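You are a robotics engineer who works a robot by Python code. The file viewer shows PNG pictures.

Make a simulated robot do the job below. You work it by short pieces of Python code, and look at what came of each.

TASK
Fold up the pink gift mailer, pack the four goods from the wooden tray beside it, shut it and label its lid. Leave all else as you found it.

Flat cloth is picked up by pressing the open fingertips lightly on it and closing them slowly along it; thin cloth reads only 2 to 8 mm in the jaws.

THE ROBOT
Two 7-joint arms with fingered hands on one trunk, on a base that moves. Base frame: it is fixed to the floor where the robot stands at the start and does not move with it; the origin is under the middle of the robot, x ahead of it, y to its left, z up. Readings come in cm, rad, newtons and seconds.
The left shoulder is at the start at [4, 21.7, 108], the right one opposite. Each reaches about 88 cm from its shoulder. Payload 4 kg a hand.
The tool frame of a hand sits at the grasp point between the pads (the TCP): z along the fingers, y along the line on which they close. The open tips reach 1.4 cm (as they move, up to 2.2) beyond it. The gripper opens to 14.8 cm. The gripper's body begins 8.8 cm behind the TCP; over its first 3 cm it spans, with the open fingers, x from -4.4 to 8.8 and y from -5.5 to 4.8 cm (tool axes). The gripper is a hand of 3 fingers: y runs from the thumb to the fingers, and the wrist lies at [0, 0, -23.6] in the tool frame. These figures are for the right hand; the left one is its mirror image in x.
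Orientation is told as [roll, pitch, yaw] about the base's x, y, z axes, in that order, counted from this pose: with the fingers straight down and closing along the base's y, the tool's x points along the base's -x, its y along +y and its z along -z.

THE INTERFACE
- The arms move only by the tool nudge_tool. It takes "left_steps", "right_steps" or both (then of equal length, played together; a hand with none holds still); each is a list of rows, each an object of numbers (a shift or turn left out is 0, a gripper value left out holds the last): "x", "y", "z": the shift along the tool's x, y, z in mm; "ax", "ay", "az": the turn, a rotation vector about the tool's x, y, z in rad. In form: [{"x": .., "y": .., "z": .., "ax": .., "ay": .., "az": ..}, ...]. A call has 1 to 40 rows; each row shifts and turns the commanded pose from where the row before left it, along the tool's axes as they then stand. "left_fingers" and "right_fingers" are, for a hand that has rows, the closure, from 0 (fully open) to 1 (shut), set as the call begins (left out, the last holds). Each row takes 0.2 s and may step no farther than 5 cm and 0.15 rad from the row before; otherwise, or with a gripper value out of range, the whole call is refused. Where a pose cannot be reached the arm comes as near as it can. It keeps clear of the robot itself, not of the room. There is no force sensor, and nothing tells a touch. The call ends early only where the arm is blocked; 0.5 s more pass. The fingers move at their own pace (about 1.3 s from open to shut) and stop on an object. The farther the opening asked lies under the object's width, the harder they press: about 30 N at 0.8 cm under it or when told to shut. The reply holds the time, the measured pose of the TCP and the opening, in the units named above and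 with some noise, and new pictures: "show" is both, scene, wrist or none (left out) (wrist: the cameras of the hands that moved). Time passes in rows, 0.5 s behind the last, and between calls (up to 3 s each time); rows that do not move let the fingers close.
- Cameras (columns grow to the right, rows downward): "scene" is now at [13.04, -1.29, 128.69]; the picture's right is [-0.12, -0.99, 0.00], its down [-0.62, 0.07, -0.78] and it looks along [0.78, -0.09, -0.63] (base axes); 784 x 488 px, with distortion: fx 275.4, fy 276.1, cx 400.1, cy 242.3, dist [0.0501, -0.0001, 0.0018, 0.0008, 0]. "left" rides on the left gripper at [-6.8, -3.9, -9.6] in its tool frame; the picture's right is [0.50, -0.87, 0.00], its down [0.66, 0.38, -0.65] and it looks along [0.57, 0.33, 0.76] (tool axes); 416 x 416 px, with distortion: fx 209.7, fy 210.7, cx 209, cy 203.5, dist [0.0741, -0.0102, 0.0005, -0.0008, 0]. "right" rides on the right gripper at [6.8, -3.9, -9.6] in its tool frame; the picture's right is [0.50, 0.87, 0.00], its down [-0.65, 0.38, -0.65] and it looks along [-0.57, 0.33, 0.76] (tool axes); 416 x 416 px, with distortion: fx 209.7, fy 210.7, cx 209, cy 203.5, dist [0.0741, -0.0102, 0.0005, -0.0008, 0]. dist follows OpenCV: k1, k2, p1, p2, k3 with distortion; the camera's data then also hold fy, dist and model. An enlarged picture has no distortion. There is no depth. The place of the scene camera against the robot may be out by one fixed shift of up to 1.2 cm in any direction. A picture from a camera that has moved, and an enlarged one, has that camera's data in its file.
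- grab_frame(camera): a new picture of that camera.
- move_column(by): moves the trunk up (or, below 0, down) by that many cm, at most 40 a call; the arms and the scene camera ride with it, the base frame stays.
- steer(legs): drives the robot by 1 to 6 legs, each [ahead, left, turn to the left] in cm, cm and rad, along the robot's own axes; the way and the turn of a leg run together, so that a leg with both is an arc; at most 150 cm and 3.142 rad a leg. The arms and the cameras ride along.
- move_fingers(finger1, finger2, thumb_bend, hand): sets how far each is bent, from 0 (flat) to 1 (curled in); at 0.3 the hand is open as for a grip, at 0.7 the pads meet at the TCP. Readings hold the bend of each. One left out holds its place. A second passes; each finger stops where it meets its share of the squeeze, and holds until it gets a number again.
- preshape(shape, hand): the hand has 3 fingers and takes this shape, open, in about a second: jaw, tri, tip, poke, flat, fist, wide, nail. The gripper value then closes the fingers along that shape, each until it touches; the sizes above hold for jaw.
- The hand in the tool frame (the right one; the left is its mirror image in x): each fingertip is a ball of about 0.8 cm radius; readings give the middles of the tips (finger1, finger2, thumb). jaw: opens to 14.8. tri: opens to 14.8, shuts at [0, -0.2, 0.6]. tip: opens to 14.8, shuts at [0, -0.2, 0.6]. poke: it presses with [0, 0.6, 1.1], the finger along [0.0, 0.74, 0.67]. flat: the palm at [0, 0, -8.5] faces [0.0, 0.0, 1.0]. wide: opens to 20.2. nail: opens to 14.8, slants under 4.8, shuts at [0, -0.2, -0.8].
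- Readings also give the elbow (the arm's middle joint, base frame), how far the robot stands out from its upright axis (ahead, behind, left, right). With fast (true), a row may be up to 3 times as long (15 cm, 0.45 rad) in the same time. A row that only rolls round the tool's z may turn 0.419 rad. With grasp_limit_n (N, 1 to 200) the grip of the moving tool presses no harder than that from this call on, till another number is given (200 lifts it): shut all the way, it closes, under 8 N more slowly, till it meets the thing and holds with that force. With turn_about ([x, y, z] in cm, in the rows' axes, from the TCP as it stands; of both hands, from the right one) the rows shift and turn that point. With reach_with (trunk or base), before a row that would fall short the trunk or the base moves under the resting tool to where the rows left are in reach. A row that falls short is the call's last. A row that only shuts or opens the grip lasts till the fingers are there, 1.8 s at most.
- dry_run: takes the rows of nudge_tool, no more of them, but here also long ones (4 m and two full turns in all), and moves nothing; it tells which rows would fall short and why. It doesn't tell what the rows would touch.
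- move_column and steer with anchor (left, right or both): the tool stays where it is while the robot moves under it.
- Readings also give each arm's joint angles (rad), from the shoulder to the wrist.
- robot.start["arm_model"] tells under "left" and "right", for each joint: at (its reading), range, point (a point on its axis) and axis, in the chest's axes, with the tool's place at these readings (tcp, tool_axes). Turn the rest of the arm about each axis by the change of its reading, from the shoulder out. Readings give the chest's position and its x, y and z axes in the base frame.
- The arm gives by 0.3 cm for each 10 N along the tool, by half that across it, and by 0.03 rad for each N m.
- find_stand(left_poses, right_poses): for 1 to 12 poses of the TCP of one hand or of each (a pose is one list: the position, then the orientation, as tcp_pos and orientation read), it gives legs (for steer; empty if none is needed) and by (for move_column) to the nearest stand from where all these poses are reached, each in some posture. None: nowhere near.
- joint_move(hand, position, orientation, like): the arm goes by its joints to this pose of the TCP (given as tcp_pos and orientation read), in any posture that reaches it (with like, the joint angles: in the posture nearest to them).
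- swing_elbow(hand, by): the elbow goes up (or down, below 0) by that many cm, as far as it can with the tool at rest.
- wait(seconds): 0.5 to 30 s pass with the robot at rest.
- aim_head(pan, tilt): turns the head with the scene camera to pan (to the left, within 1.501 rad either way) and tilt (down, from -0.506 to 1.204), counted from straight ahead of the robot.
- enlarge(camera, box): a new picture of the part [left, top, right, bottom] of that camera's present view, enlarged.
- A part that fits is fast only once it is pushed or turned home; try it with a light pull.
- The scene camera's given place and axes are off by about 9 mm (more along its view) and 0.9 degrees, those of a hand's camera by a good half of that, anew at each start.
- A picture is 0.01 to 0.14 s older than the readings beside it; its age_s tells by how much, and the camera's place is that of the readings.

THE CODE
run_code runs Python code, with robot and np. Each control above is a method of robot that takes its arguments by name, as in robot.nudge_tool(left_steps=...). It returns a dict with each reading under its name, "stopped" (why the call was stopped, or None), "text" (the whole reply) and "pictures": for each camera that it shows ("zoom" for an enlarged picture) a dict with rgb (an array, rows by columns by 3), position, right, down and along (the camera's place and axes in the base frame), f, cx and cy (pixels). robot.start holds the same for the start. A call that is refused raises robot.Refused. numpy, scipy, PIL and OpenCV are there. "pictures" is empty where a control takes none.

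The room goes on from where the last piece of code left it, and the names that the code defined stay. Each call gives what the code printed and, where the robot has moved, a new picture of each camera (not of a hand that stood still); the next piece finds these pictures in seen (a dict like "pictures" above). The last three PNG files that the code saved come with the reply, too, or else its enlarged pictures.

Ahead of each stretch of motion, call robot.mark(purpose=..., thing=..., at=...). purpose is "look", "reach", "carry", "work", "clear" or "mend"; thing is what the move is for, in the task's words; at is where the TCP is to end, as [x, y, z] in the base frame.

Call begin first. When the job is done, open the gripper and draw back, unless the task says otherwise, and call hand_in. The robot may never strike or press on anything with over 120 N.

Request:
begin()

```text
The code runs in /workdir/runs/start0.
clock: 0.0
left_tcp_pos: [46.17, 13.11, 106.31]
left_orientation: [0.0, 0.002, 0.002]
left_finger_gap: 14.77
left_shape: jaw
left_bend: [0.3, 0.3, 0.3]
left_fingertips: [[-7.03, 4.1, 0.62], [7.07, 4.08, 0.64], [0.01, -8.18, 0.56]]
left_joint angles: [2.08, 0.522, -1.602, 1.677, -1.861, 2.162, -1.136]
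left_elbow: [33.01, 37.33, 124.2]
right_tcp_pos: [39.31, -22.26, 100.3]
right_orientation: [0.001, 0.002, 0.001]
right_finger_gap: 14.81
right_shape: jaw
right_bend: [0.3, 0.3, 0.3]
right_fingertips: [[7.11, 4.06, 0.58], [-7.11, 4.15, 0.63], [0.0, -8.2, 0.67]]
right_joint angles: [1.782, 0.838, -1.274, 2.086, -2.131, 2.412, 1.977]
right_elbow: [29.81, -46.67, 114.42]
trunk travel left (down, up): [-25.0, 25.6]
robot x, y, heading: [-0.26, 0.32, 0.001]
stands out: [55.6, 27.6, 43.7, 54.1]
chest position: [0.39, -0.05, 107.91]
chest axes: [[1.0, 0.0, -0.0044], [0.0, 1.0, 0.0005], [0.0044, -0.0005, 1.0]]
head pan, tilt: [-0.117, 0.67]
at 0 s; pictures: scene, right, left
```

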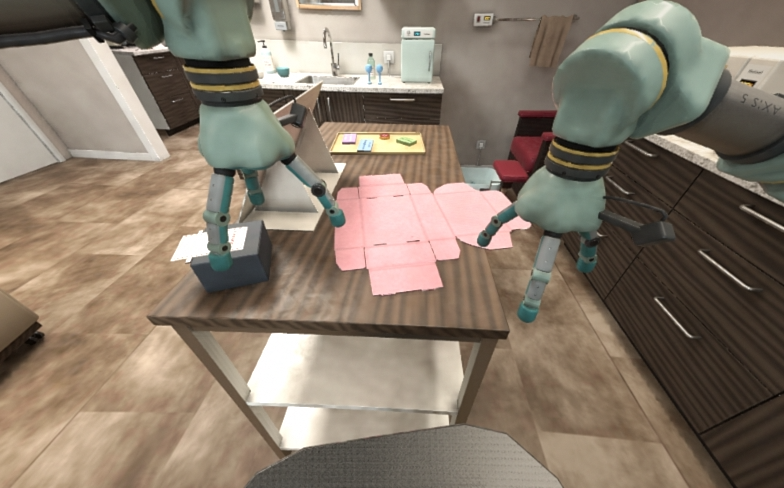

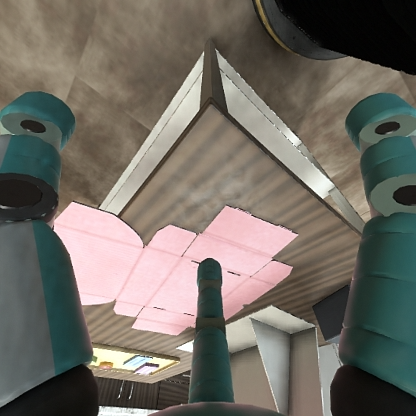

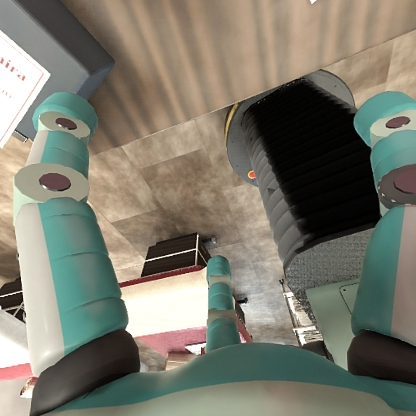

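```python
import numpy as np, json
print(robot.start.keys())
for k,v in robot.start.items():
    if k not in ('pictures',): print(k, v)
for k,v in robot.start['pictures'].items():
    print(k,{a:b for a,b in v.items() if a!='rgb'})
from PIL import Image
def zoom(cam,box,name):
    r=robot.enlarge(camera=cam,box=box)
    p=r['pictures']['zoom']
    Image.fromarray(p['rgb']).save(name)
    return p
z1=zoom('scene',[320,160,540,310],'z1.png')
z2=zoom('scene',[320,110,440,180],'z2.png')
z3=zoom('scene',[160,190,300,310],'z3.png')
print({a:b for a,b in z1.items() if a!='rgb'}, z1['rgb'].shape)
```

```text
dict_keys(['stopped', 'text', 'clock', 'left_tcp_pos', 'left_orientation', 'left_finger_gap', 'left_shape', 'left_bend', 'left_fingertips', 'left_joint angles', 'left_elbow', 'right_tcp_pos', 'right_orientation', 'right_finger_gap', 'right_shape', 'right_bend', 'right_fingertips', 'right_joint angles', 'right_elbow', 'trunk travel left (down, up)', 'robot x, y, heading', 'stands out', 'chest position', 'chest axes', 'head pan, tilt', 'pictures', 'arm_model'])
stopped None
text clock: 0.0
left_tcp_pos: [46.17, 13.11, 106.31]
left_orientation: [0.0, 0.002, 0.002]
left_finger_gap: 14.77
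left_shape: jaw
left_bend: [0.3, 0.3, 0.3]
left_fingertips: [[-7.03, 4.1, 0.62], [7.07, 4.08, 0.64], [0.01, -8.18, 0.56]]
left_joint angles: [2.08, 0.522, -1.602, 1.677, -1.861, 2.162, -1.136]
left_elbow: [33.01, 37.33, 124.2]
right_tcp_pos: [39.31, -22.26, 100.3]
right_orientation: [0.001, 0.002, 0.001]
right_finger_gap: 14.81
right_shape: jaw
right_bend: [0.3, 0.3, 0.3]
right_fingertips: [[7.11, 4.06, 0.58], [-7.11, 4.15, 0.63], [0.0, -8.2, 0.67]]
right_joint angles: [1.782, 0.838, -1.274, 2.086, -2.131, 2.412, 1.977]
right_elbow: [29.81, -46.67, 114.42]
trunk travel left (down, up): [-25.0, 25.6]
robot x, y, heading: [-0.26, 0.32, 0.001]
stands out: [55.6, 27.6, 43.7, 54.1]
chest position: [0.39, -0.05, 107.91]
chest axes: [[1.0, 0.0, -0.0044], [0.0, 1.0, 0.0005], [0.0044, -0.0005, 1.0]]
head pan, tilt: [-0.117, 0.67]
clock 0.0
left_tcp_pos [46.17, 13.11, 106.31]
left_orientation [0.0, 0.002, 0.002]
left_finger_gap 14.77
left_shape jaw
left_bend [0.3, 0.3, 0.3]
left_fingertips [[-7.03, 4.1, 0.62], [7.07, 4.08, 0.64], [0.01, -8.18, 0.56]]
left_joint angles [2.08, 0.522, -1.602, 1.677, -1.861, 2.162, -1.136]
left_elbow [33.01, 37.33, 124.2]
right_tcp_pos [39.31, -22.26, 100.3]
right_orientation [0.001, 0.002, 0.001]
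right_finger_gap 14.81
right_shape jaw
right_bend [0.3, 0.3, 0.3]
right_fingertips [[7.11, 4.06, 0.58], [-7.11, 4.15, 0.63], [0.0, -8.2, 0.67]]
right_joint angles [1.782, 0.838, -1.274, 2.086, -2.131, 2.412, 1.977]
right_elbow [29.81, -46.67, 114.42]
trunk travel left (down, up) [-25.0, 25.6]
robot x, y, heading [-0.26, 0.32, 0.001]
stands out [55.6, 27.6, 43.7, 54.1]
chest position [0.39, -0.05, 107.91]
chest axes [[1.0, 0.0, -0.0044], [0.0, 1.0, 0.0005], [0.0044, -0.0005, 1.0]]
head pan, tilt [-0.117, 0.67]
arm_model {'left': {'at': [2.08043, 0.52238, -1.60274, 1.67691, -1.86139, 2.16229, -1.13621], 'range': [[-1.15192, 2.96706], [-0.40143, 2.56563], [-2.56563, 2.56563], [0.03491, 2.51327], [-2.86234, 2.86234], [-2.86234, 2.86234], [-3.00197, 3.00197]], 'point': [[3.53, 14.7, 0.09], [3.53, 21.71, 0.09], [11.8, 27.18, 4.75], [32.45, 37.34, 16.29], [38.11, 30.43, 19.16], [45.05, 13.16, 22.39], [45.1, 13.16, 16.89]], 'axis': [[0.0, -1.0, 0.0005], [-0.4916, 0.0004, 0.8708], [-0.7547, -0.4991, -0.4258], [0.4774, 0.0273, -0.8782], [-0.3674, 0.9141, -0.1713], [0.3599, 0.786, 0.5026], [-0.0078, 0.0005, 1.0]], 'slides': [False, False, False, False, False, False, False], 'tcp': [45.24, 13.15, -1.17], 'tool_axes': [[-1.0, -0.001, -0.0078], [-0.001, 1.0, -0.0006], [0.0078, -0.0005, -1.0]]}, 'right': {'at': [1.78268, 0.83846, -1.27444, 2.08497, -2.13105, 2.41187, 1.97676], 'range': [[-1.15192, 2.96706], [-0.40143, 2.56563], [-2.56563, 2.56563], [0.03491, 2.51327], [-2.86234, 2.86234], [-2.86234, 2.86234], [-3.00197, 3.00197]], 'point': [[3.53, -14.59, 0.11], [3.53, -21.6, 0.11], [10.69, -29.75, 1.69], [29.28, -46.83, 6.68], [33.96, -39.63, 10.46], [38.29, -22.21, 16.32], [38.33, -22.21, 10.82]], 'axis': [[0.0, -1.0, 0.0005], [0.2146, -0.0005, -0.9767], [0.653, -0.7435, 0.1438], [-0.4173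, -0.1948, 0.8876], [0.2292, 0.9226, 0.3102], [-0.3385, 0.7953, -0.503], [0.0075, -0.0003, -1.0]], 'slides': [False, False, False, False, False, False, False], 'tcp': [38.47, -22.21, -7.25], 'tool_axes': [[-1.0, -0.0004, -0.0075], [-0.0004, 1.0, -0.0003], [0.0075, -0.0003, -1.0]]}}
scene {'position': array([ 13.04,  -1.29, 128.69]), 'right': array([-0.1159, -0.9933,  0.    ]), 'down': array([-0.6209,  0.0724, -0.7805]), 'along': array([ 0.7753, -0.0904, -0.6251]), 'f': 275.4, 'cx': 400.1, 'cy': 242.3, 'fy': 276.1, 'dist': array([ 0.0501, -0.0001,  0.0018,  0.0008,  0.    ]), 'model': 'radial', 'age_s': 0.046}
right {'position': array([ 32.65, -26.14, 109.77]), 'right': array([-5.011e-01,  8.653e-01,  5.000e-04]), 'down': array([0.6547, 0.3788, 0.6541]), 'along': array([ 0.5659,  0.3282, -0.7564]), 'f': 209.7, 'cx': 209.0, 'cy': 203.5, 'fy': 210.7, 'dist': array([ 0.0741, -0.0102,  0.0005, -0.0008,  0.    ]), 'model': 'radial', 'age_s': 0.049}
left {'position': array([ 52.98,   9.19, 115.82]), 'right': array([-4.984e-01, -8.670e-01, -7.000e-04]), 'down': array([-0.6554,  0.3762,  0.6549]), 'along': array([-0.5675,  0.3268, -0.7557]), 'f': 209.7, 'cx': 209.0, 'cy': 203.5, 'fy': 210.7, 'dist': array([ 0.0741, -0.0102,  0.0005, -0.0008,  0.    ]), 'model': 'radial', 'age_s': 0.046}
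{'position': array([ 13.04,  -1.29, 128.69]), 'right': array([-0.1159, -0.9933,  0.    ]), 'down': array([-0.6209,  0.0724, -0.7805]), 'along': array([ 0.7753, -0.0904, -0.6251]), 'f': 902.8, 'cx': 296.6, 'cy': 268.2, 'age_s': 0.046} (488, 784, 3)
at 0 s; pictures: z1.png, z2.png, z3.png
```

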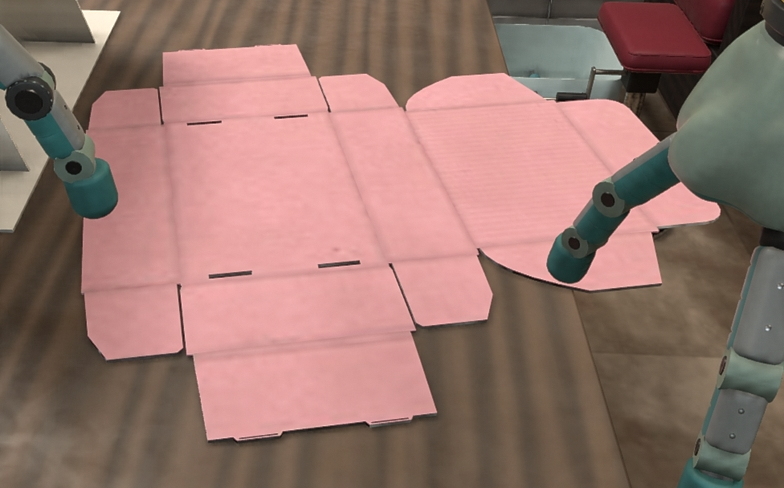

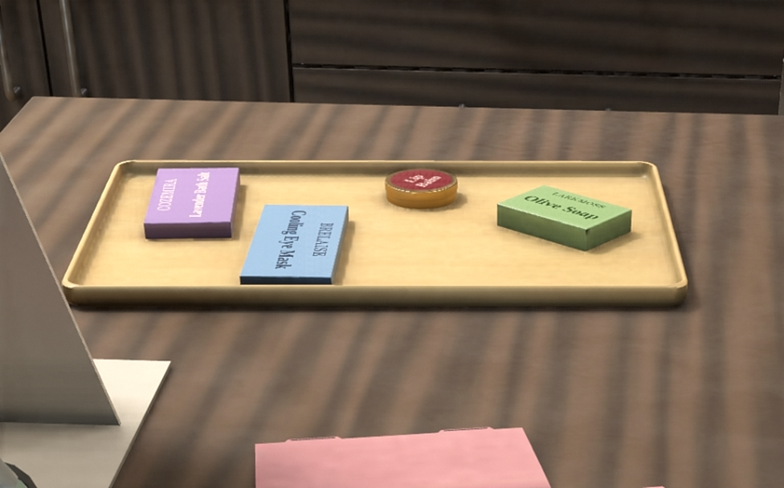

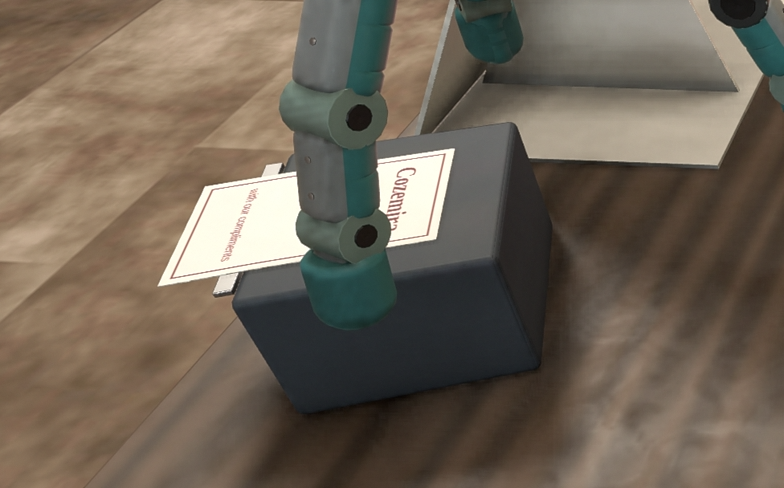

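```python
z4=zoom('scene',[220,70,380,240],'z4.png')
z5=zoom('right',[40,180,310,350],'z5.png')
z6=zoom('scene',[420,170,550,260],'z6.png')
for k in ('scene','right','left'):
    Image.fromarray(robot.start['pictures'][k]['rgb']).save('s0_%s.jpg'%k)
for z in (z4,z5,z6): print({a:b for a,b in z.items() if a!='rgb'}, z['rgb'].shape)
```

```text
{'position': array([ 13.04,  -1.29, 128.69]), 'right': array([-0.1159, -0.9933,  0.    ]), 'down': array([-0.6209,  0.0724, -0.7805]), 'along': array([ 0.7753, -0.0904, -0.6251]), 'f': 805.7, 'cx': 679.4, 'cy': 494.9, 'age_s': 0.046} (488, 784, 3)
{'position': array([ 32.65, -26.14, 109.77]), 'right': array([-5.011e-01,  8.653e-01,  5.000e-04]), 'down': array([0.6547, 0.3788, 0.6541]), 'along': array([ 0.5659,  0.3282, -0.7564]), 'f': 333.6, 'cx': 257.7, 'cy': 114.3, 'age_s': 0.049} (416, 416, 3)
{'position': array([ 13.04,  -1.29, 128.69]), 'right': array([-0.1159, -0.9933,  0.    ]), 'down': array([-0.6209,  0.0724, -0.7805]), 'along': array([ 0.7753, -0.0904, -0.6251]), 'f': 1501.8, 'cx': -64.5, 'cy': 392.1, 'age_s': 0.046} (488, 784, 3)
at 0 s; pictures: z4.png, z5.png, z6.png
```

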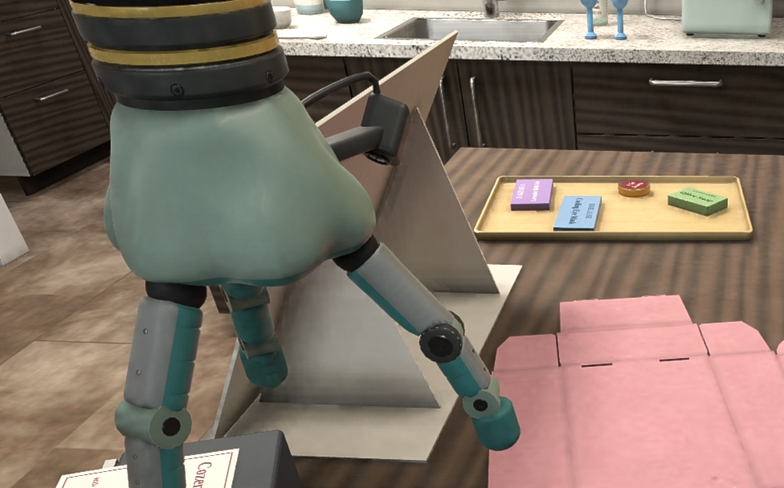

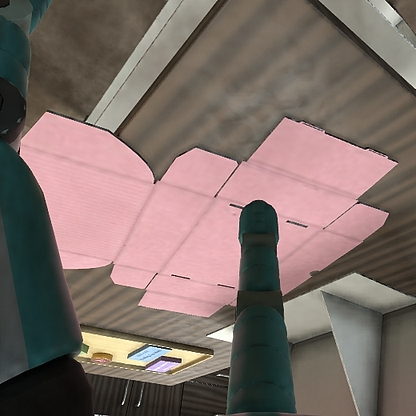

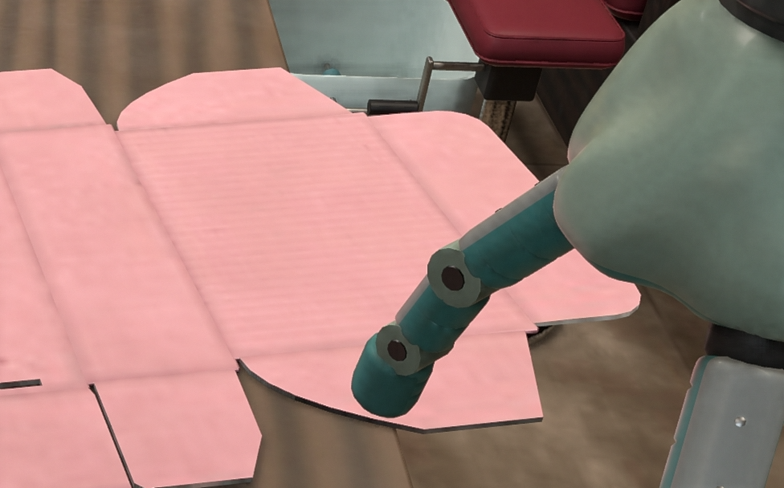

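```python
import cv2
def ray(p,u,v):
    if 'dist' in p and p.get('dist') is not None:
        K=np.array([[p['f'],0,p['cx']],[0,p.get('fy',p['f']),p['cy']],[0,0,1.]])
        x,y=cv2.undistortPoints(np.array([[[u,v]]],float),K,np.array(p['dist'],float))[0,0]
    else:
        x=(u-p['cx'])/p['f']; y=(v-p['cy'])/p.get('fy',p['f'])
    d=np.array(p['along'])+x*np.array(p['right'])+y*np.array(p['down'])
    return np.array(p['position'],float), d/np.linalg.norm(d)
def onz(p,u,v,z):
    o,d=ray(p,u,v); return o+d*(z-o[2])/d[2]
def tri(*obs):
    A=np.zeros((3,3));b=np.zeros(3);rs=[]
    for p,u,v in obs:
        o,d=ray(p,u,v);M=np.eye(3)-np.outer(d,d);A+=M;b+=M@o;rs.append((o,M))
    X=np.linalg.solve(A,b)
    return X,[float(np.linalg.norm(M@(X-o))) for o,M in rs]
def proj(p,X):
    X=np.atleast_2d(np.array(X,float))-np.array(p['position'])
    z=X@np.array(p['along']);x=X@np.array(p['right'])/z;y=X@np.array(p['down'])/z
    if 'dist' in p and p.get('dist') is not None:
        k1,k2,p1,p2,k3=p['dist'];r2=x*x+y*y;s=1+k1*r2+k2*r2*r2
        x,y=x*s+2*p1*x*y+p2*(r2+2*x*x), y*s+p1*(r2+2*y*y)+2*p2*x*y
    return np.stack([p['cx']+p['f']*x,p['cy']+p.get('fy',p['f'])*y],1)
np.set_printoptions(precision=2,suppress=True,linewidth=160)
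for a,b in [((436,413),(286,117)),((208,440),(398,163)),((297,44),(139,305)),((163,52),(208,317)),((209,276),(308,226)),((360,263),(230,205)),((479,249),(157,181)),((405,109),(114,263)),((661,284),(47,111))]:
    print(tri((z1,*a),(z5,*b)))
za=zoom('scene',[350,235,470,305],'z1.png')
zb=zoom('scene',[330,165,450,240],'z2.png')
zc=zoom('right',[160,190,300,330],'z3.png')
```

```text
(array([ 48.68, -14.01,  87.55]), [0.3251701255179313, 0.3251701255179415])
(array([48.51, -0.22, 87.12]), [0.34377328880671093, 0.3437732888066982])
(array([102.56, -11.59,  86.49]), [0.637675998249799, 0.6376759982497942])
(array([102.99,   2.66,  86.11]), [0.6579355782121902, 0.6579355782121591])
(array([63.72, -0.83, 86.96]), [0.5740508699892701, 0.5740508699892878])
(array([ 64.02, -11.93,  87.14]), [0.3883205044034938, 0.38832050440348026])
(array([ 64.19, -20.94,  87.24]), [0.6018461711621436, 0.6018461711621411])
(array([ 86.83, -20.04,  86.83]), [0.5091228816459893, 0.5091228816459713])
(array([ 58.88, -32.74,  87.4 ]), [0.3655368665829994, 0.3655368665829923])
at 0 s; pictures: z1.png, z2.png, z3.png
```

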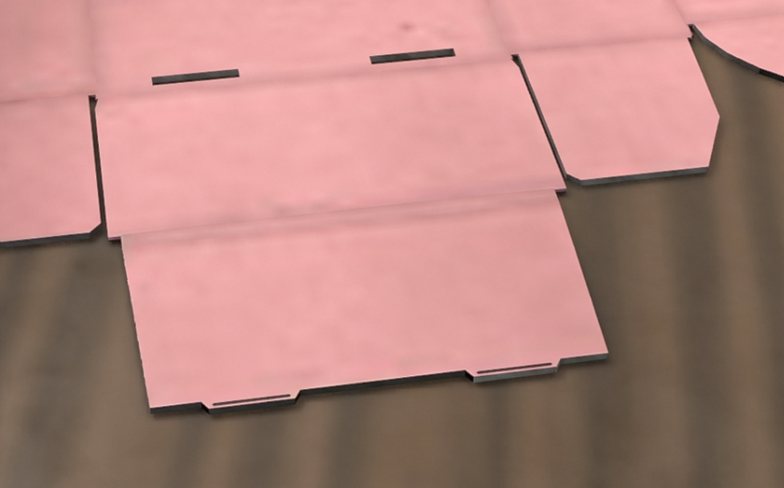

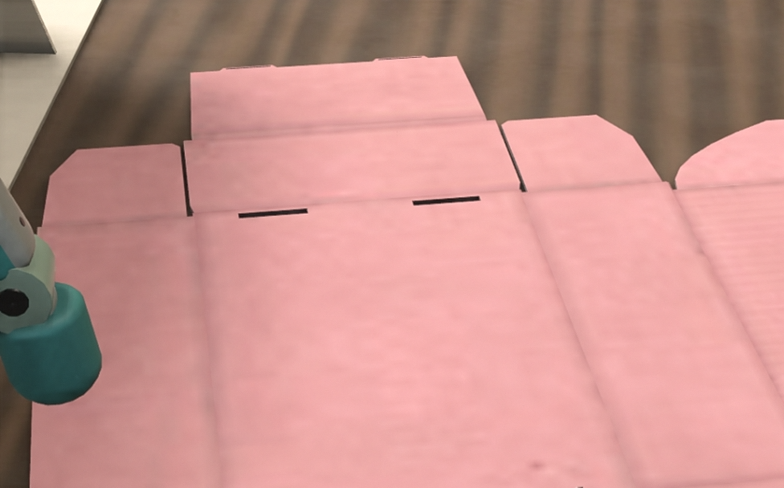

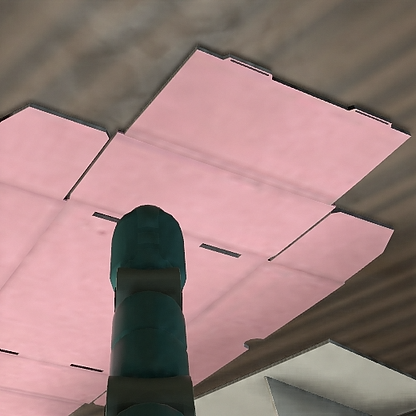

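```python
from scipy.spatial.transform import Rotation as Rot
R0=np.diag([-1.,1,-1])
def Rof(rpy): return Rot.from_euler('xyz',rpy).as_matrix()@R0
def rpyof(R): return Rot.from_matrix(R@R0.T).as_euler('xyz')
def tips(r,h):
    R=Rof(r[h+'_orientation']);return np.array(r[h+'_tcp_pos'])+np.array(r[h+'_fingertips'])@R.T
S=robot.start
def draw(p,pts,name,rad=None,col=(255,255,0),scale=1):
    im=cv2.resize(p['rgb'].copy(),None,fx=scale,fy=scale,interpolation=cv2.INTER_CUBIC)
    for X in np.atleast_2d(pts):
        u,v=(proj(p,X)[0]+.5)*scale-.5
        d=(np.array(X)-p['position'])@p['along']
        if d<=0 or abs(u)>1e4 or abs(v)>1e4: continue
        cv2.circle(im,(int(round(u)),int(round(v))),2,col,-1)
        if rad: cv2.circle(im,(int(round(u)),int(round(v))),int(rad*p['f']/d*scale),col,1)
    Image.fromarray(im).save(name)
zl=zoom('scene',[190,160,360,280],'z1.png'); draw(zl,tips(S,'left'),'z1.png',0.8)
zr=zoom('scene',[460,200,640,330],'z2.png'); draw(zr,tips(S,'right'),'z2.png',0.8)
draw(S['pictures']['right'],tips(S,'right'),'z3.png',0.8,scale=2)
print(tips(S,'left'),tips(S,'right'))
```

```text
[[ 53.19  17.22 105.68]
 [ 39.09  17.18 105.68]
 [ 46.18   4.93 105.75]] [[ 32.19 -18.21  99.74]
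 [ 46.41 -18.1   99.66]
 [ 39.32 -30.46  99.62]]
at 0 s; pictures: z1.png, z2.png, z3.png
```

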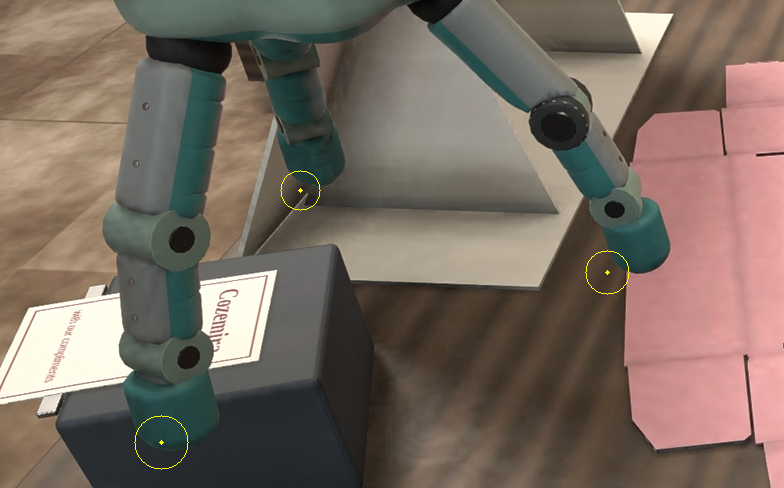

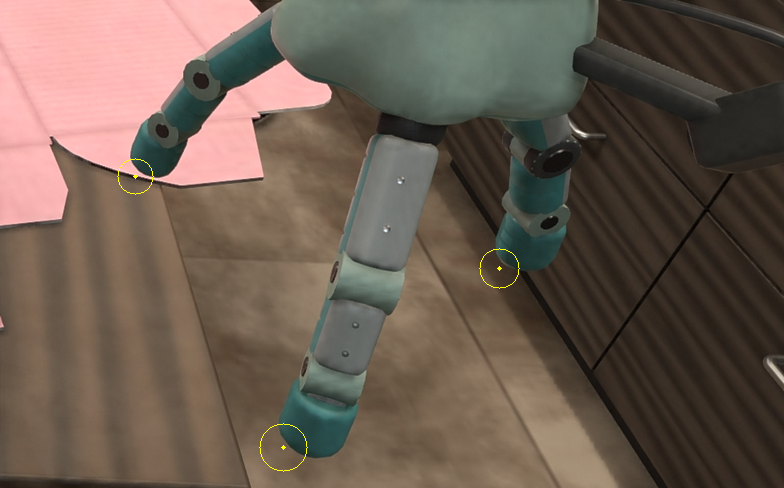

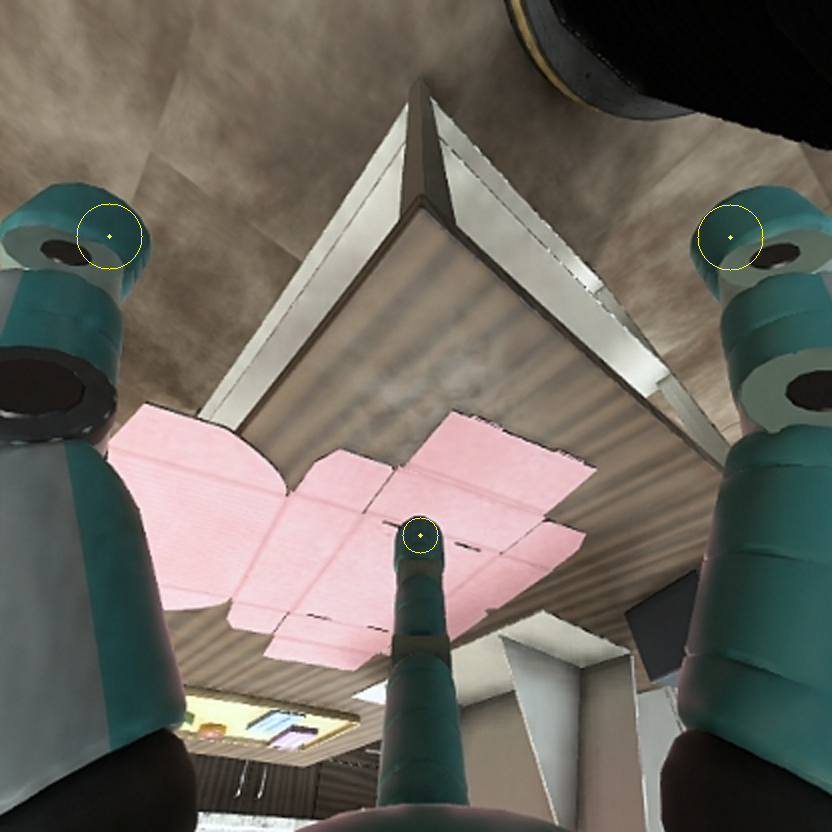

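```python
def topview(ps,z,xr,yr,res=0.07,name=None,grid=5):
    xs=np.arange(xr[1],xr[0],-res);ys=np.arange(yr[1],yr[0],-res)
    X,Y=np.meshgrid(xs,ys,indexing='ij')
    P=np.stack([X.ravel(),Y.ravel(),np.full(X.size,z)],1)
    out=np.zeros((len(xs),len(ys),3),np.uint8)
    for p in ps:
        uv=proj(p,P).astype(np.float32);d=((P-p['position'])@p['along']).reshape(X.shape)
        u=uv[:,0].reshape(X.shape);v=uv[:,1].reshape(X.shape)
        h,w=p['rgb'].shape[:2]
        m=(u>=0)&(u<w-1)&(v>=0)&(v<h-1)&(d>0)
        im=cv2.remap(p['rgb'],u,v,cv2.INTER_LINEAR)
        out[m]=im[m]
    if grid:
        for x in np.arange(np.ceil(xr[0]/grid)*grid,xr[1],grid):
            i=int(round((xr[1]-x)/res));cv2.line(out,(0,i),(10,i),(255,255,0),1);cv2.putText(out,'%g'%x,(12,i+4),0,.4,(255,255,0),1)
            for y in np.arange(np.ceil(yr[0]/grid)*grid,yr[1],grid):
                j=int(round((yr[1]-y)/res));cv2.drawMarker(out,(j,i),(0,255,255),cv2.MARKER_CROSS,5,1)
        for y in np.arange(np.ceil(yr[0]/grid)*grid,yr[1],grid):
            j=int(round((yr[1]-y)/res));cv2.line(out,(j,0),(j,10),(255,255,0),1);cv2.putText(out,'%g'%y,(j-8,22),0,.4,(255,255,0),1)
    if name: Image.fromarray(out).save(name)
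    return out
o=topview([S['pictures']['scene'],z4,z2,z3,z1,z6,za,zb],87,(35,160),(-50,50),0.125,'t1.png',10)
o=topview([S['pictures']['scene'],z4,z1,z6,za,zb],87,(42,108),(-48,16),0.07,'t2.png')
o=topview([S['pictures']['right'],z5,zc],87,(42,108),(-48,16),0.07,'t3.png')
```

```text
at 0 s; pictures: t1.png, t2.png, t3.png
```

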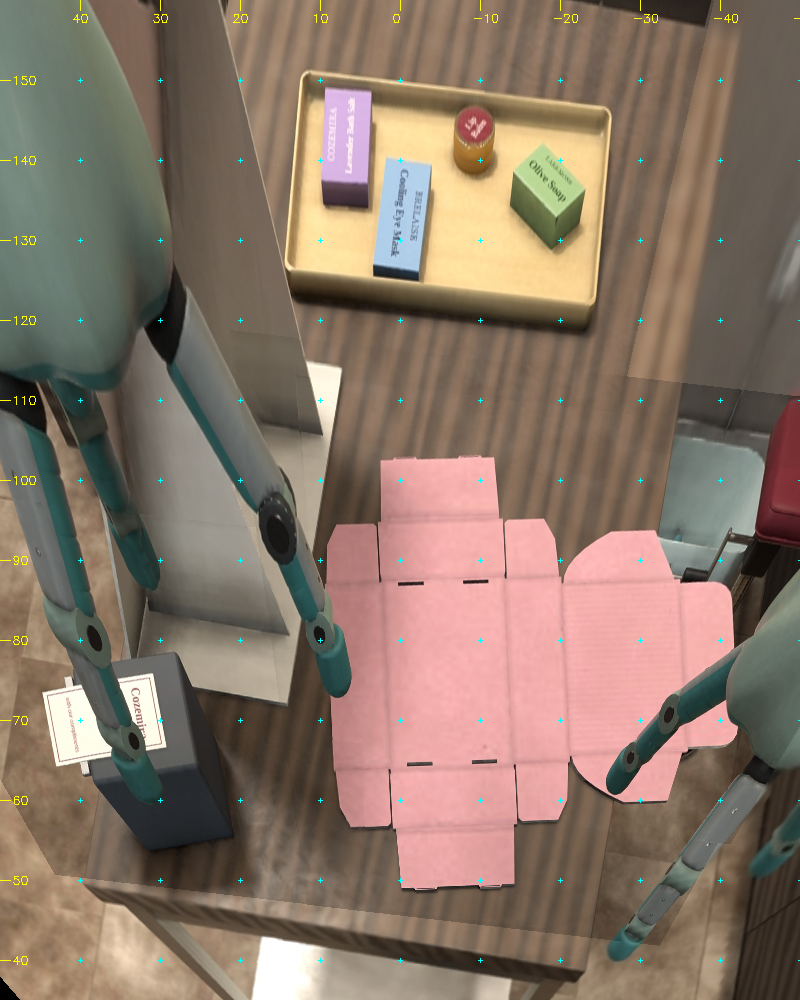

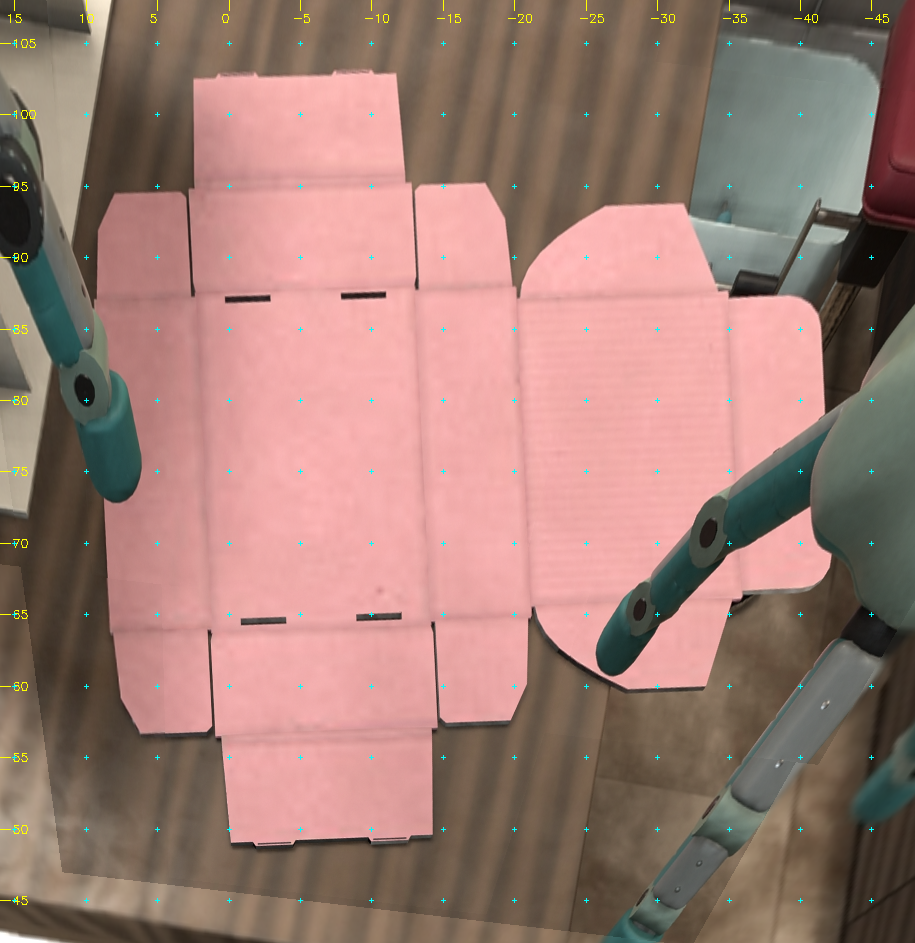

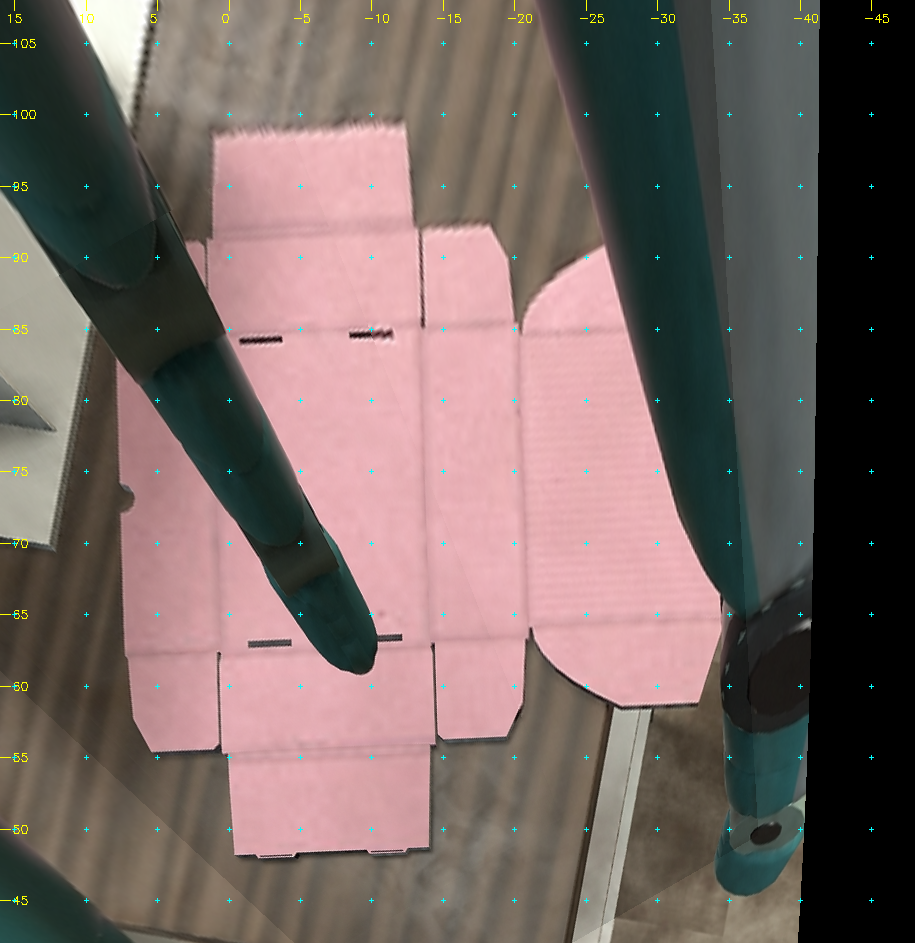

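```python
zd=zoom('right',[110,255,210,345],'z1.png')
ze=zoom('right',[160,60,260,160],'z2.png')
zf=zoom('scene',[440,290,560,370],'z3.png')
for z,n in ((zd,'z1.png'),(ze,'z2.png')):
    Image.fromarray(cv2.resize(z['rgb'],None,fx=2,fy=2,interpolation=cv2.INTER_CUBIC)).save(n)
sc=S['pictures']['scene']
for uv in [(700,440),(600,290),(560,240),(483,190),(505,195),(150,318),(508,333)]:
    print(uv,onz(sc,*uv,0),onz(sc,*uv,87))
```

```text
(700, 440) [  40.86 -119.12    0.  ] [ 22.05 -39.46  87.  ]
(600, 290) [ 113.49 -134.01    0.  ] [ 45.58 -44.29  87.  ]
(560, 240) [ 161.79 -138.2     0.  ] [ 61.23 -45.64  87.  ]
(483, 190) [ 243.96 -109.3     0.  ] [ 87.85 -36.28  87.  ]
(505, 195) [ 231.89 -126.17    0.  ] [ 83.94 -41.75  87.  ]
(150, 318) [123.78 122.14   0.  ] [48.92 38.7  87.  ]
(508, 333) [ 90.74 -67.35   0.  ] [ 38.21 -22.69  87.  ]
at 0 s; pictures: z3.png, z1.png, z2.png
```

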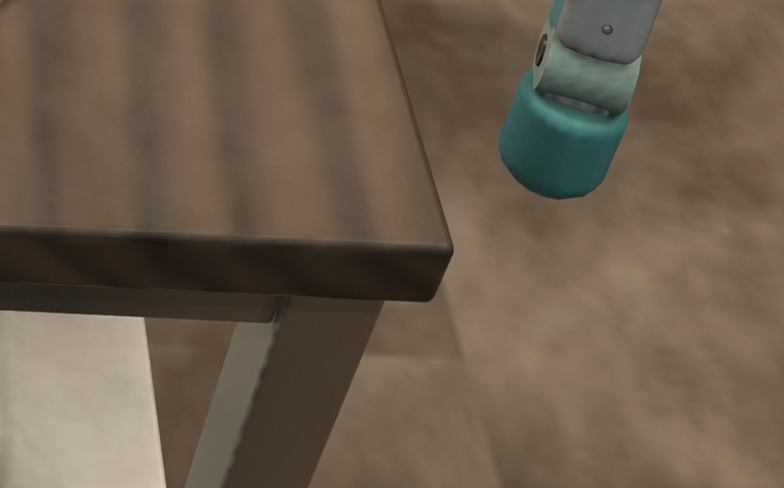

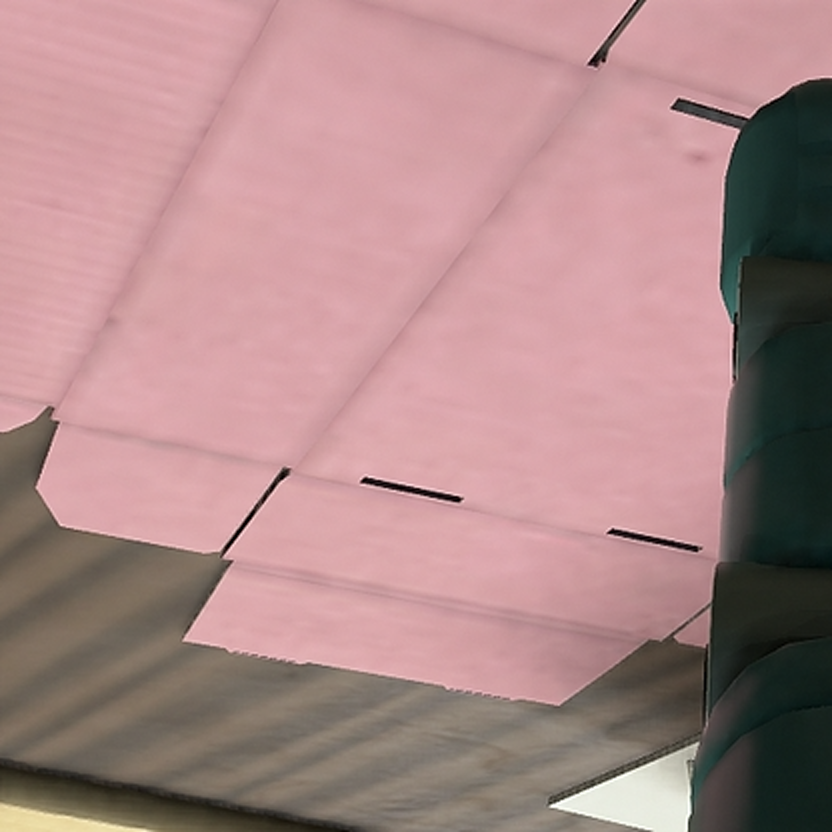

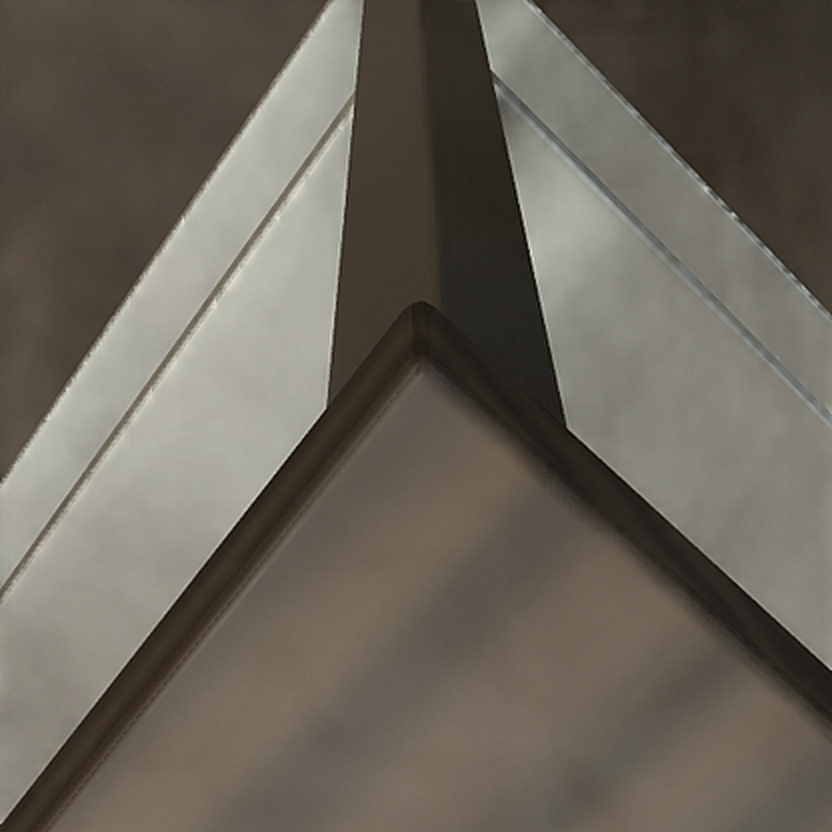

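```python
from scipy.optimize import least_squares
CAL={'scene':np.zeros(6),'right':np.zeros(6),'left':np.zeros(6)}
def cal(p,cam,c=None):
    c=CAL[cam] if c is None else c
    q=dict(p);A=np.stack([p['right'],p['down'],p['along']],1)
    q['position']=np.array(p['position'])+A@c[:3]
    A=A@Rot.from_rotvec(c[3:]).as_matrix()
    q['right'],q['down'],q['along']=A.T
    return q
h=lambda u,v:((u+.5)/2-.5,(v+.5)/2-.5)
# feature: (name, sa, sb)
OB=[('scene',za,('I',-1,1),(150,408)),('scene',za,('I',-1,-1),(608,352)),('scene',za,('O',-1,1),(107,237)),('scene',za,('O',-1,-1),(566,188)),
('scene',za,('S1',-1,1),(152,81)),('scene',za,('S2',-1,1),(239,73)),('scene',za,('S2',-1,-1),(370,60)),('scene',za,('S1',-1,-1),(454,52)),
('scene',za,('C',-1,1),(93,96)),('scene',za,('C',-1,-1),(515,55)),('scene',za,('N',-1,-1),(692,25)),('scene',za,('E1',-1,-1),(709,167)),('scene',za,('E2',-1,-1),(719,117)),
('scene',zb,('I',1,1),(191,73)),('scene',zb,('I',1,-1),(457,57)),('scene',zb,('O',1,1),(184,141)),('scene',zb,('O',1,-1),(496,121)),
('scene',zb,('S1',1,1),(239,216)),('scene',zb,('S2',1,1),(307,211)),('scene',zb,('S2',1,-1),(413,203)),('scene',zb,('S1',1,-1),(480,199)),
('scene',zb,('C',1,1),(190,216)),('scene',zb,('C',1,-1),(523,191)),('scene',zb,('E1',1,-1),(597,115)),('scene',zb,('E1',1,1),(77,150)),('scene',zb,('N',1,-1),(675,189)),
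('scene',z6,('D',-1,-1),(542,417)),('scene',z6,('D',1,-1),(282,68)),
('right',zc,('I',-1,-1),(197,46)),('right',zc,('I',-1,1),(410,137)),('right',zc,('O',-1,-1),(118,131)),('right',zc,('O',-1,1),(335,206)),
('right',zc,('C',-1,-1),(66,199)),('right',zc,('C',-1,1),(269,260)),('right',zc,('S2',-1,1),(201,245)),('right',zc,('S1',-1,1),(240,256)),('right',zc,('S1',-1,-1),(94,214)),
('right',zc,('E1',-1,-1),(29,106)),('right',zc,('E1',-1,1),(394,230)),
('right',zd,('C',-1,-1),h(593,66)),('right',zd,('S1',-1,-1),h(674,104)),('right',zd,('C',1,-1),h(287,469)),('right',zd,('S1',1,-1),h(362,481)),('right',zd,('S2',1,-1),h(461,499)),
('right',zd,('S2',1,1),h(610,531)),('right',zd,('S1',1,1),h(699,549)),('right',zd,('I',1,-1),h(184,640)),('right',zd,('I',1,1),h(559,705)),('right',zd,('O',1,-1),h(223,558)),('right',zd,('O',1,1),h(664,641)),('right',zd,('E1',1,-1),h(60,525)),('right',zd,('N',1,-1),h(51,408)),
('right',z5,('N',-1,-1),(157,181)),('right',z5,('D',-1,-1),(47,111))]
F0={'I':(25.5,6.9),'O':(18.4,7.4),'S1':(10.7,5.4),'S2':(10.7,2.4),'C':(11.2,7.5),'N':(10.6,14.2),'E1':(18,12.5),'E2':(15,13.9),'D':(16,26)}
names=list(F0)
TIP=[(zl,tips(S,'left')[0],(318,170)),(zl,tips(S,'left')[1],(175,426)),(zl,tips(S,'left')[2],(645,250)),(zr,tips(S,'right')[0],(318,433)),(zr,tips(S,'right')[1],(153,160)),(zr,tips(S,'right')[2],(528,250))]
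def unpack(x):
    return x[:6],x[6:12],x[12:16],{n:x[16+2*i:18+2*i] for i,n in enumerate(names)},x[-3:]
def res(x):
    cs,cr,(bx,by,bz,th),F,T=unpack(x);r=[]
    for cam,p,(n,sa,sb),uv in OB:
        a,b=F[n]*[sa,sb];X=[bx+a*np.cos(th)-b*np.sin(th),by+a*np.sin(th)+b*np.cos(th),bz]
        r+=list((proj(cal(p,cam,cs if cam=='scene' else cr),X)[0]-uv)/1.5)
    for p,X,uv in TIP: r+=list((proj(cal(p,'scene',cs),X)[0]-uv)/5)
    r+=list((proj(cal(zf,'scene',cs),T)[0]-(451,248))/3)+list((proj(cal(ze,'right',cr),T)[0]-h(421,366))/3)+[(T[2]-bz+.4)/.15]
    r+=list(cs[:3]/.7)+list(cs[3:]/.009)+list(cr[:3]/.3)+list(cr[3:]/.005)
    return np.array(r)
x0=np.r_[np.zeros(12),74,-6.5,87,.04,np.array([F0[n] for n in names]).ravel(),38,-23,87]
sol=least_squares(res,x0)
cs,cr,B,F,T=unpack(sol.x);cov=np.linalg.inv(sol.jac.T@sol.jac);sd=np.sqrt(np.diag(cov))
np.set_printoptions(precision=3)
print(cs,cr,B,T);print(F);print(sd[:16]);print(np.round(sol.fun,1))
```

```text
[-1.541  0.568  0.486 -0.001  0.014 -0.002] [-0.004  0.17   0.09  -0.005  0.003 -0.001] [75.465 -5.354 86.461  0.039] [ 38.716 -22.379  86.095]
{'I': array([26.335,  7.033]), 'O': array([18.885,  7.755]), 'S1': array([11.09 ,  5.597]), 'S2': array([11.109,  2.45 ]), 'C': array([11.574,  7.782]), 'N': array([10.832, 14.864]), 'E1': array([18.627, 12.899]), 'E2': array([16.139, 14.114]), 'D': array([16.713, 26.707])}
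[0.158 0.107 0.131 0.002 0.003 0.002 0.268 0.123 0.176 0.002 0.003 0.003 0.566 0.13  0.363 0.003]
[-0.3  0.  -0.2  0.6  0.3 -0.3  0.1 -0.4  0.1  0.2 -0.3  0.2  0.4  0.4  0.   0.2 -0.3 -0.3 -0.3 -0.2 -0.2  0.1  0.  -0.1  0.   0.  -0.1  0.3  0.  -0.1 -0.3
 -0.1 -0.3 -0.8  0.1  0.5  0.5  0.4  0.1  0.5  0.1  0.1  0.3 -0.7  0.8 -0.2  0.1  0.2 -0.1  0.3 -0.2 -0.9  0.4 -0.5 -0.5  0.2 -0.1  1.7  0.1 -0.9 -0.5  0.5
  0.3  0.6 -0.4  0.4 -0.   0.3 -0.1 -0.4 -0.5 -0.  -0.2 -0.8  0.3 -0.7 -0.  -0.   0.6 -0.6  0.3 -0.7  0.2  0.3  0.5 -0.9  0.5  0.2  0.  -0.1  0.6  0.3 -0.2
 -0.1  0.2  0.4 -0.5  0.2 -1.1  0.6  0.3 -0.3  0.1  0.1 -1.6  1.4  0.2  0.  -0.6  0.   1.5 -0.9 -2.6  0.4  0.1 -0.4  1.2  0.5 -0.5  0.7 -0.2  0.  -0.1 -0.2
  0.2 -2.2  0.8  0.7 -0.1  1.5 -0.2 -0.   0.6  0.3 -1.   0.6 -0.3]
at 0 s; pictures: none, as the robot has not moved
```

```python
CAL['scene']=cs.copy();CAL['right']=cr.copy()
C=lambda p:cal(p,'scene')
o=topview([C(p) for p in [sc,z4,z3,z1,z6,za,zb,zf]],86.46,(34,118),(-46,46),0.08,'t2.png')
print('table near-left',onz(C(sc),150,318,86.1),'far-left',onz(C(z2),32,97,86.1),'far edge',onz(C(z2),780,115,86.1))
print('right edge',onz(C(zf),378,0,86.1),onz(C(z6),268,0,86.1),onz(C(z6),394,430,86.1))
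print('easel base',onz(C(z3),718,167,86.1),onz(C(z2),171,362,86.6),onz(C(z3),527,160,86.1))
print('disp',onz(C(z3),540,368,86.1),onz(C(z3),305,413,86.1))
# arm model
AM=S['arm_model']
def fk(h,q,full=False):
    m=AM[h];R=np.eye(3);t=np.zeros(3);pts=[];axs=[]
    for i in range(7):
        p=R@np.array(m['point'][i])+t;a=R@np.array(m['axis'][i]);a/=np.linalg.norm(a)
        pts.append(p);axs.append(a)
        Ri=Rot.from_rotvec(a*(q[i]-m['at'][i])).as_matrix()
        R=Ri@R;t=Ri@(t-p)+p
    P=R@np.array(m['tcp'])+t;Rt=R@np.array(m['tool_axes']).T
    return (P,Rt,np.array(pts),np.array(axs)) if full else (P,Rt)
for hh in ('left','right'):
    P,Rt,pts,axs=fk(hh,S[hh+'_joint angles'],True)
    ca=np.array(S['chest axes']).T
    print(hh,ca@P+S['chest position'],S[hh+'_tcp_pos'],ca@pts[3]+S['chest position'],S[hh+'_elbow'])
import inspect
print([m for m in dir(robot) if not m.startswith('_')])
r=robot.dry_run(right_steps=[{'x':-230,'y':160,'z':125}]);print(r['text'])
```

```text
table near-left [49.11  39.179 86.1  ] far-left [166.978  19.604  86.1  ] far edge [156.91 -38.53  86.1 ]
right edge [ 47.862 -24.004  86.1  ] [103.612 -33.796  86.1  ] [ 60.056 -26.122  86.1  ]
easel base [71.926 14.611 86.1  ] [112.412   7.31   86.6  ] [73.989 26.423 86.1  ]
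disp [55.653 21.436 86.1  ] [53.903 31.85  86.1  ]
left [ 45.614  13.067 106.547] [46.17, 13.11, 106.31] [ 32.923  37.269 124.068] [33.01, 37.33, 124.2]
right [ 38.802 -22.235 100.459] [39.31, -22.26, 100.3] [ 29.715 -46.871 114.424] [29.81, -46.67, 114.42]
['Refused', 'start']
every row is in reach
right fingertips at the last pose, as now bent (base frame): [[55.1, -2.2, 87.3], [69.3, -2.1, 87.3], [62.2, -14.5, 87.3]]
at 0 s; pictures: scene, t2.png
```

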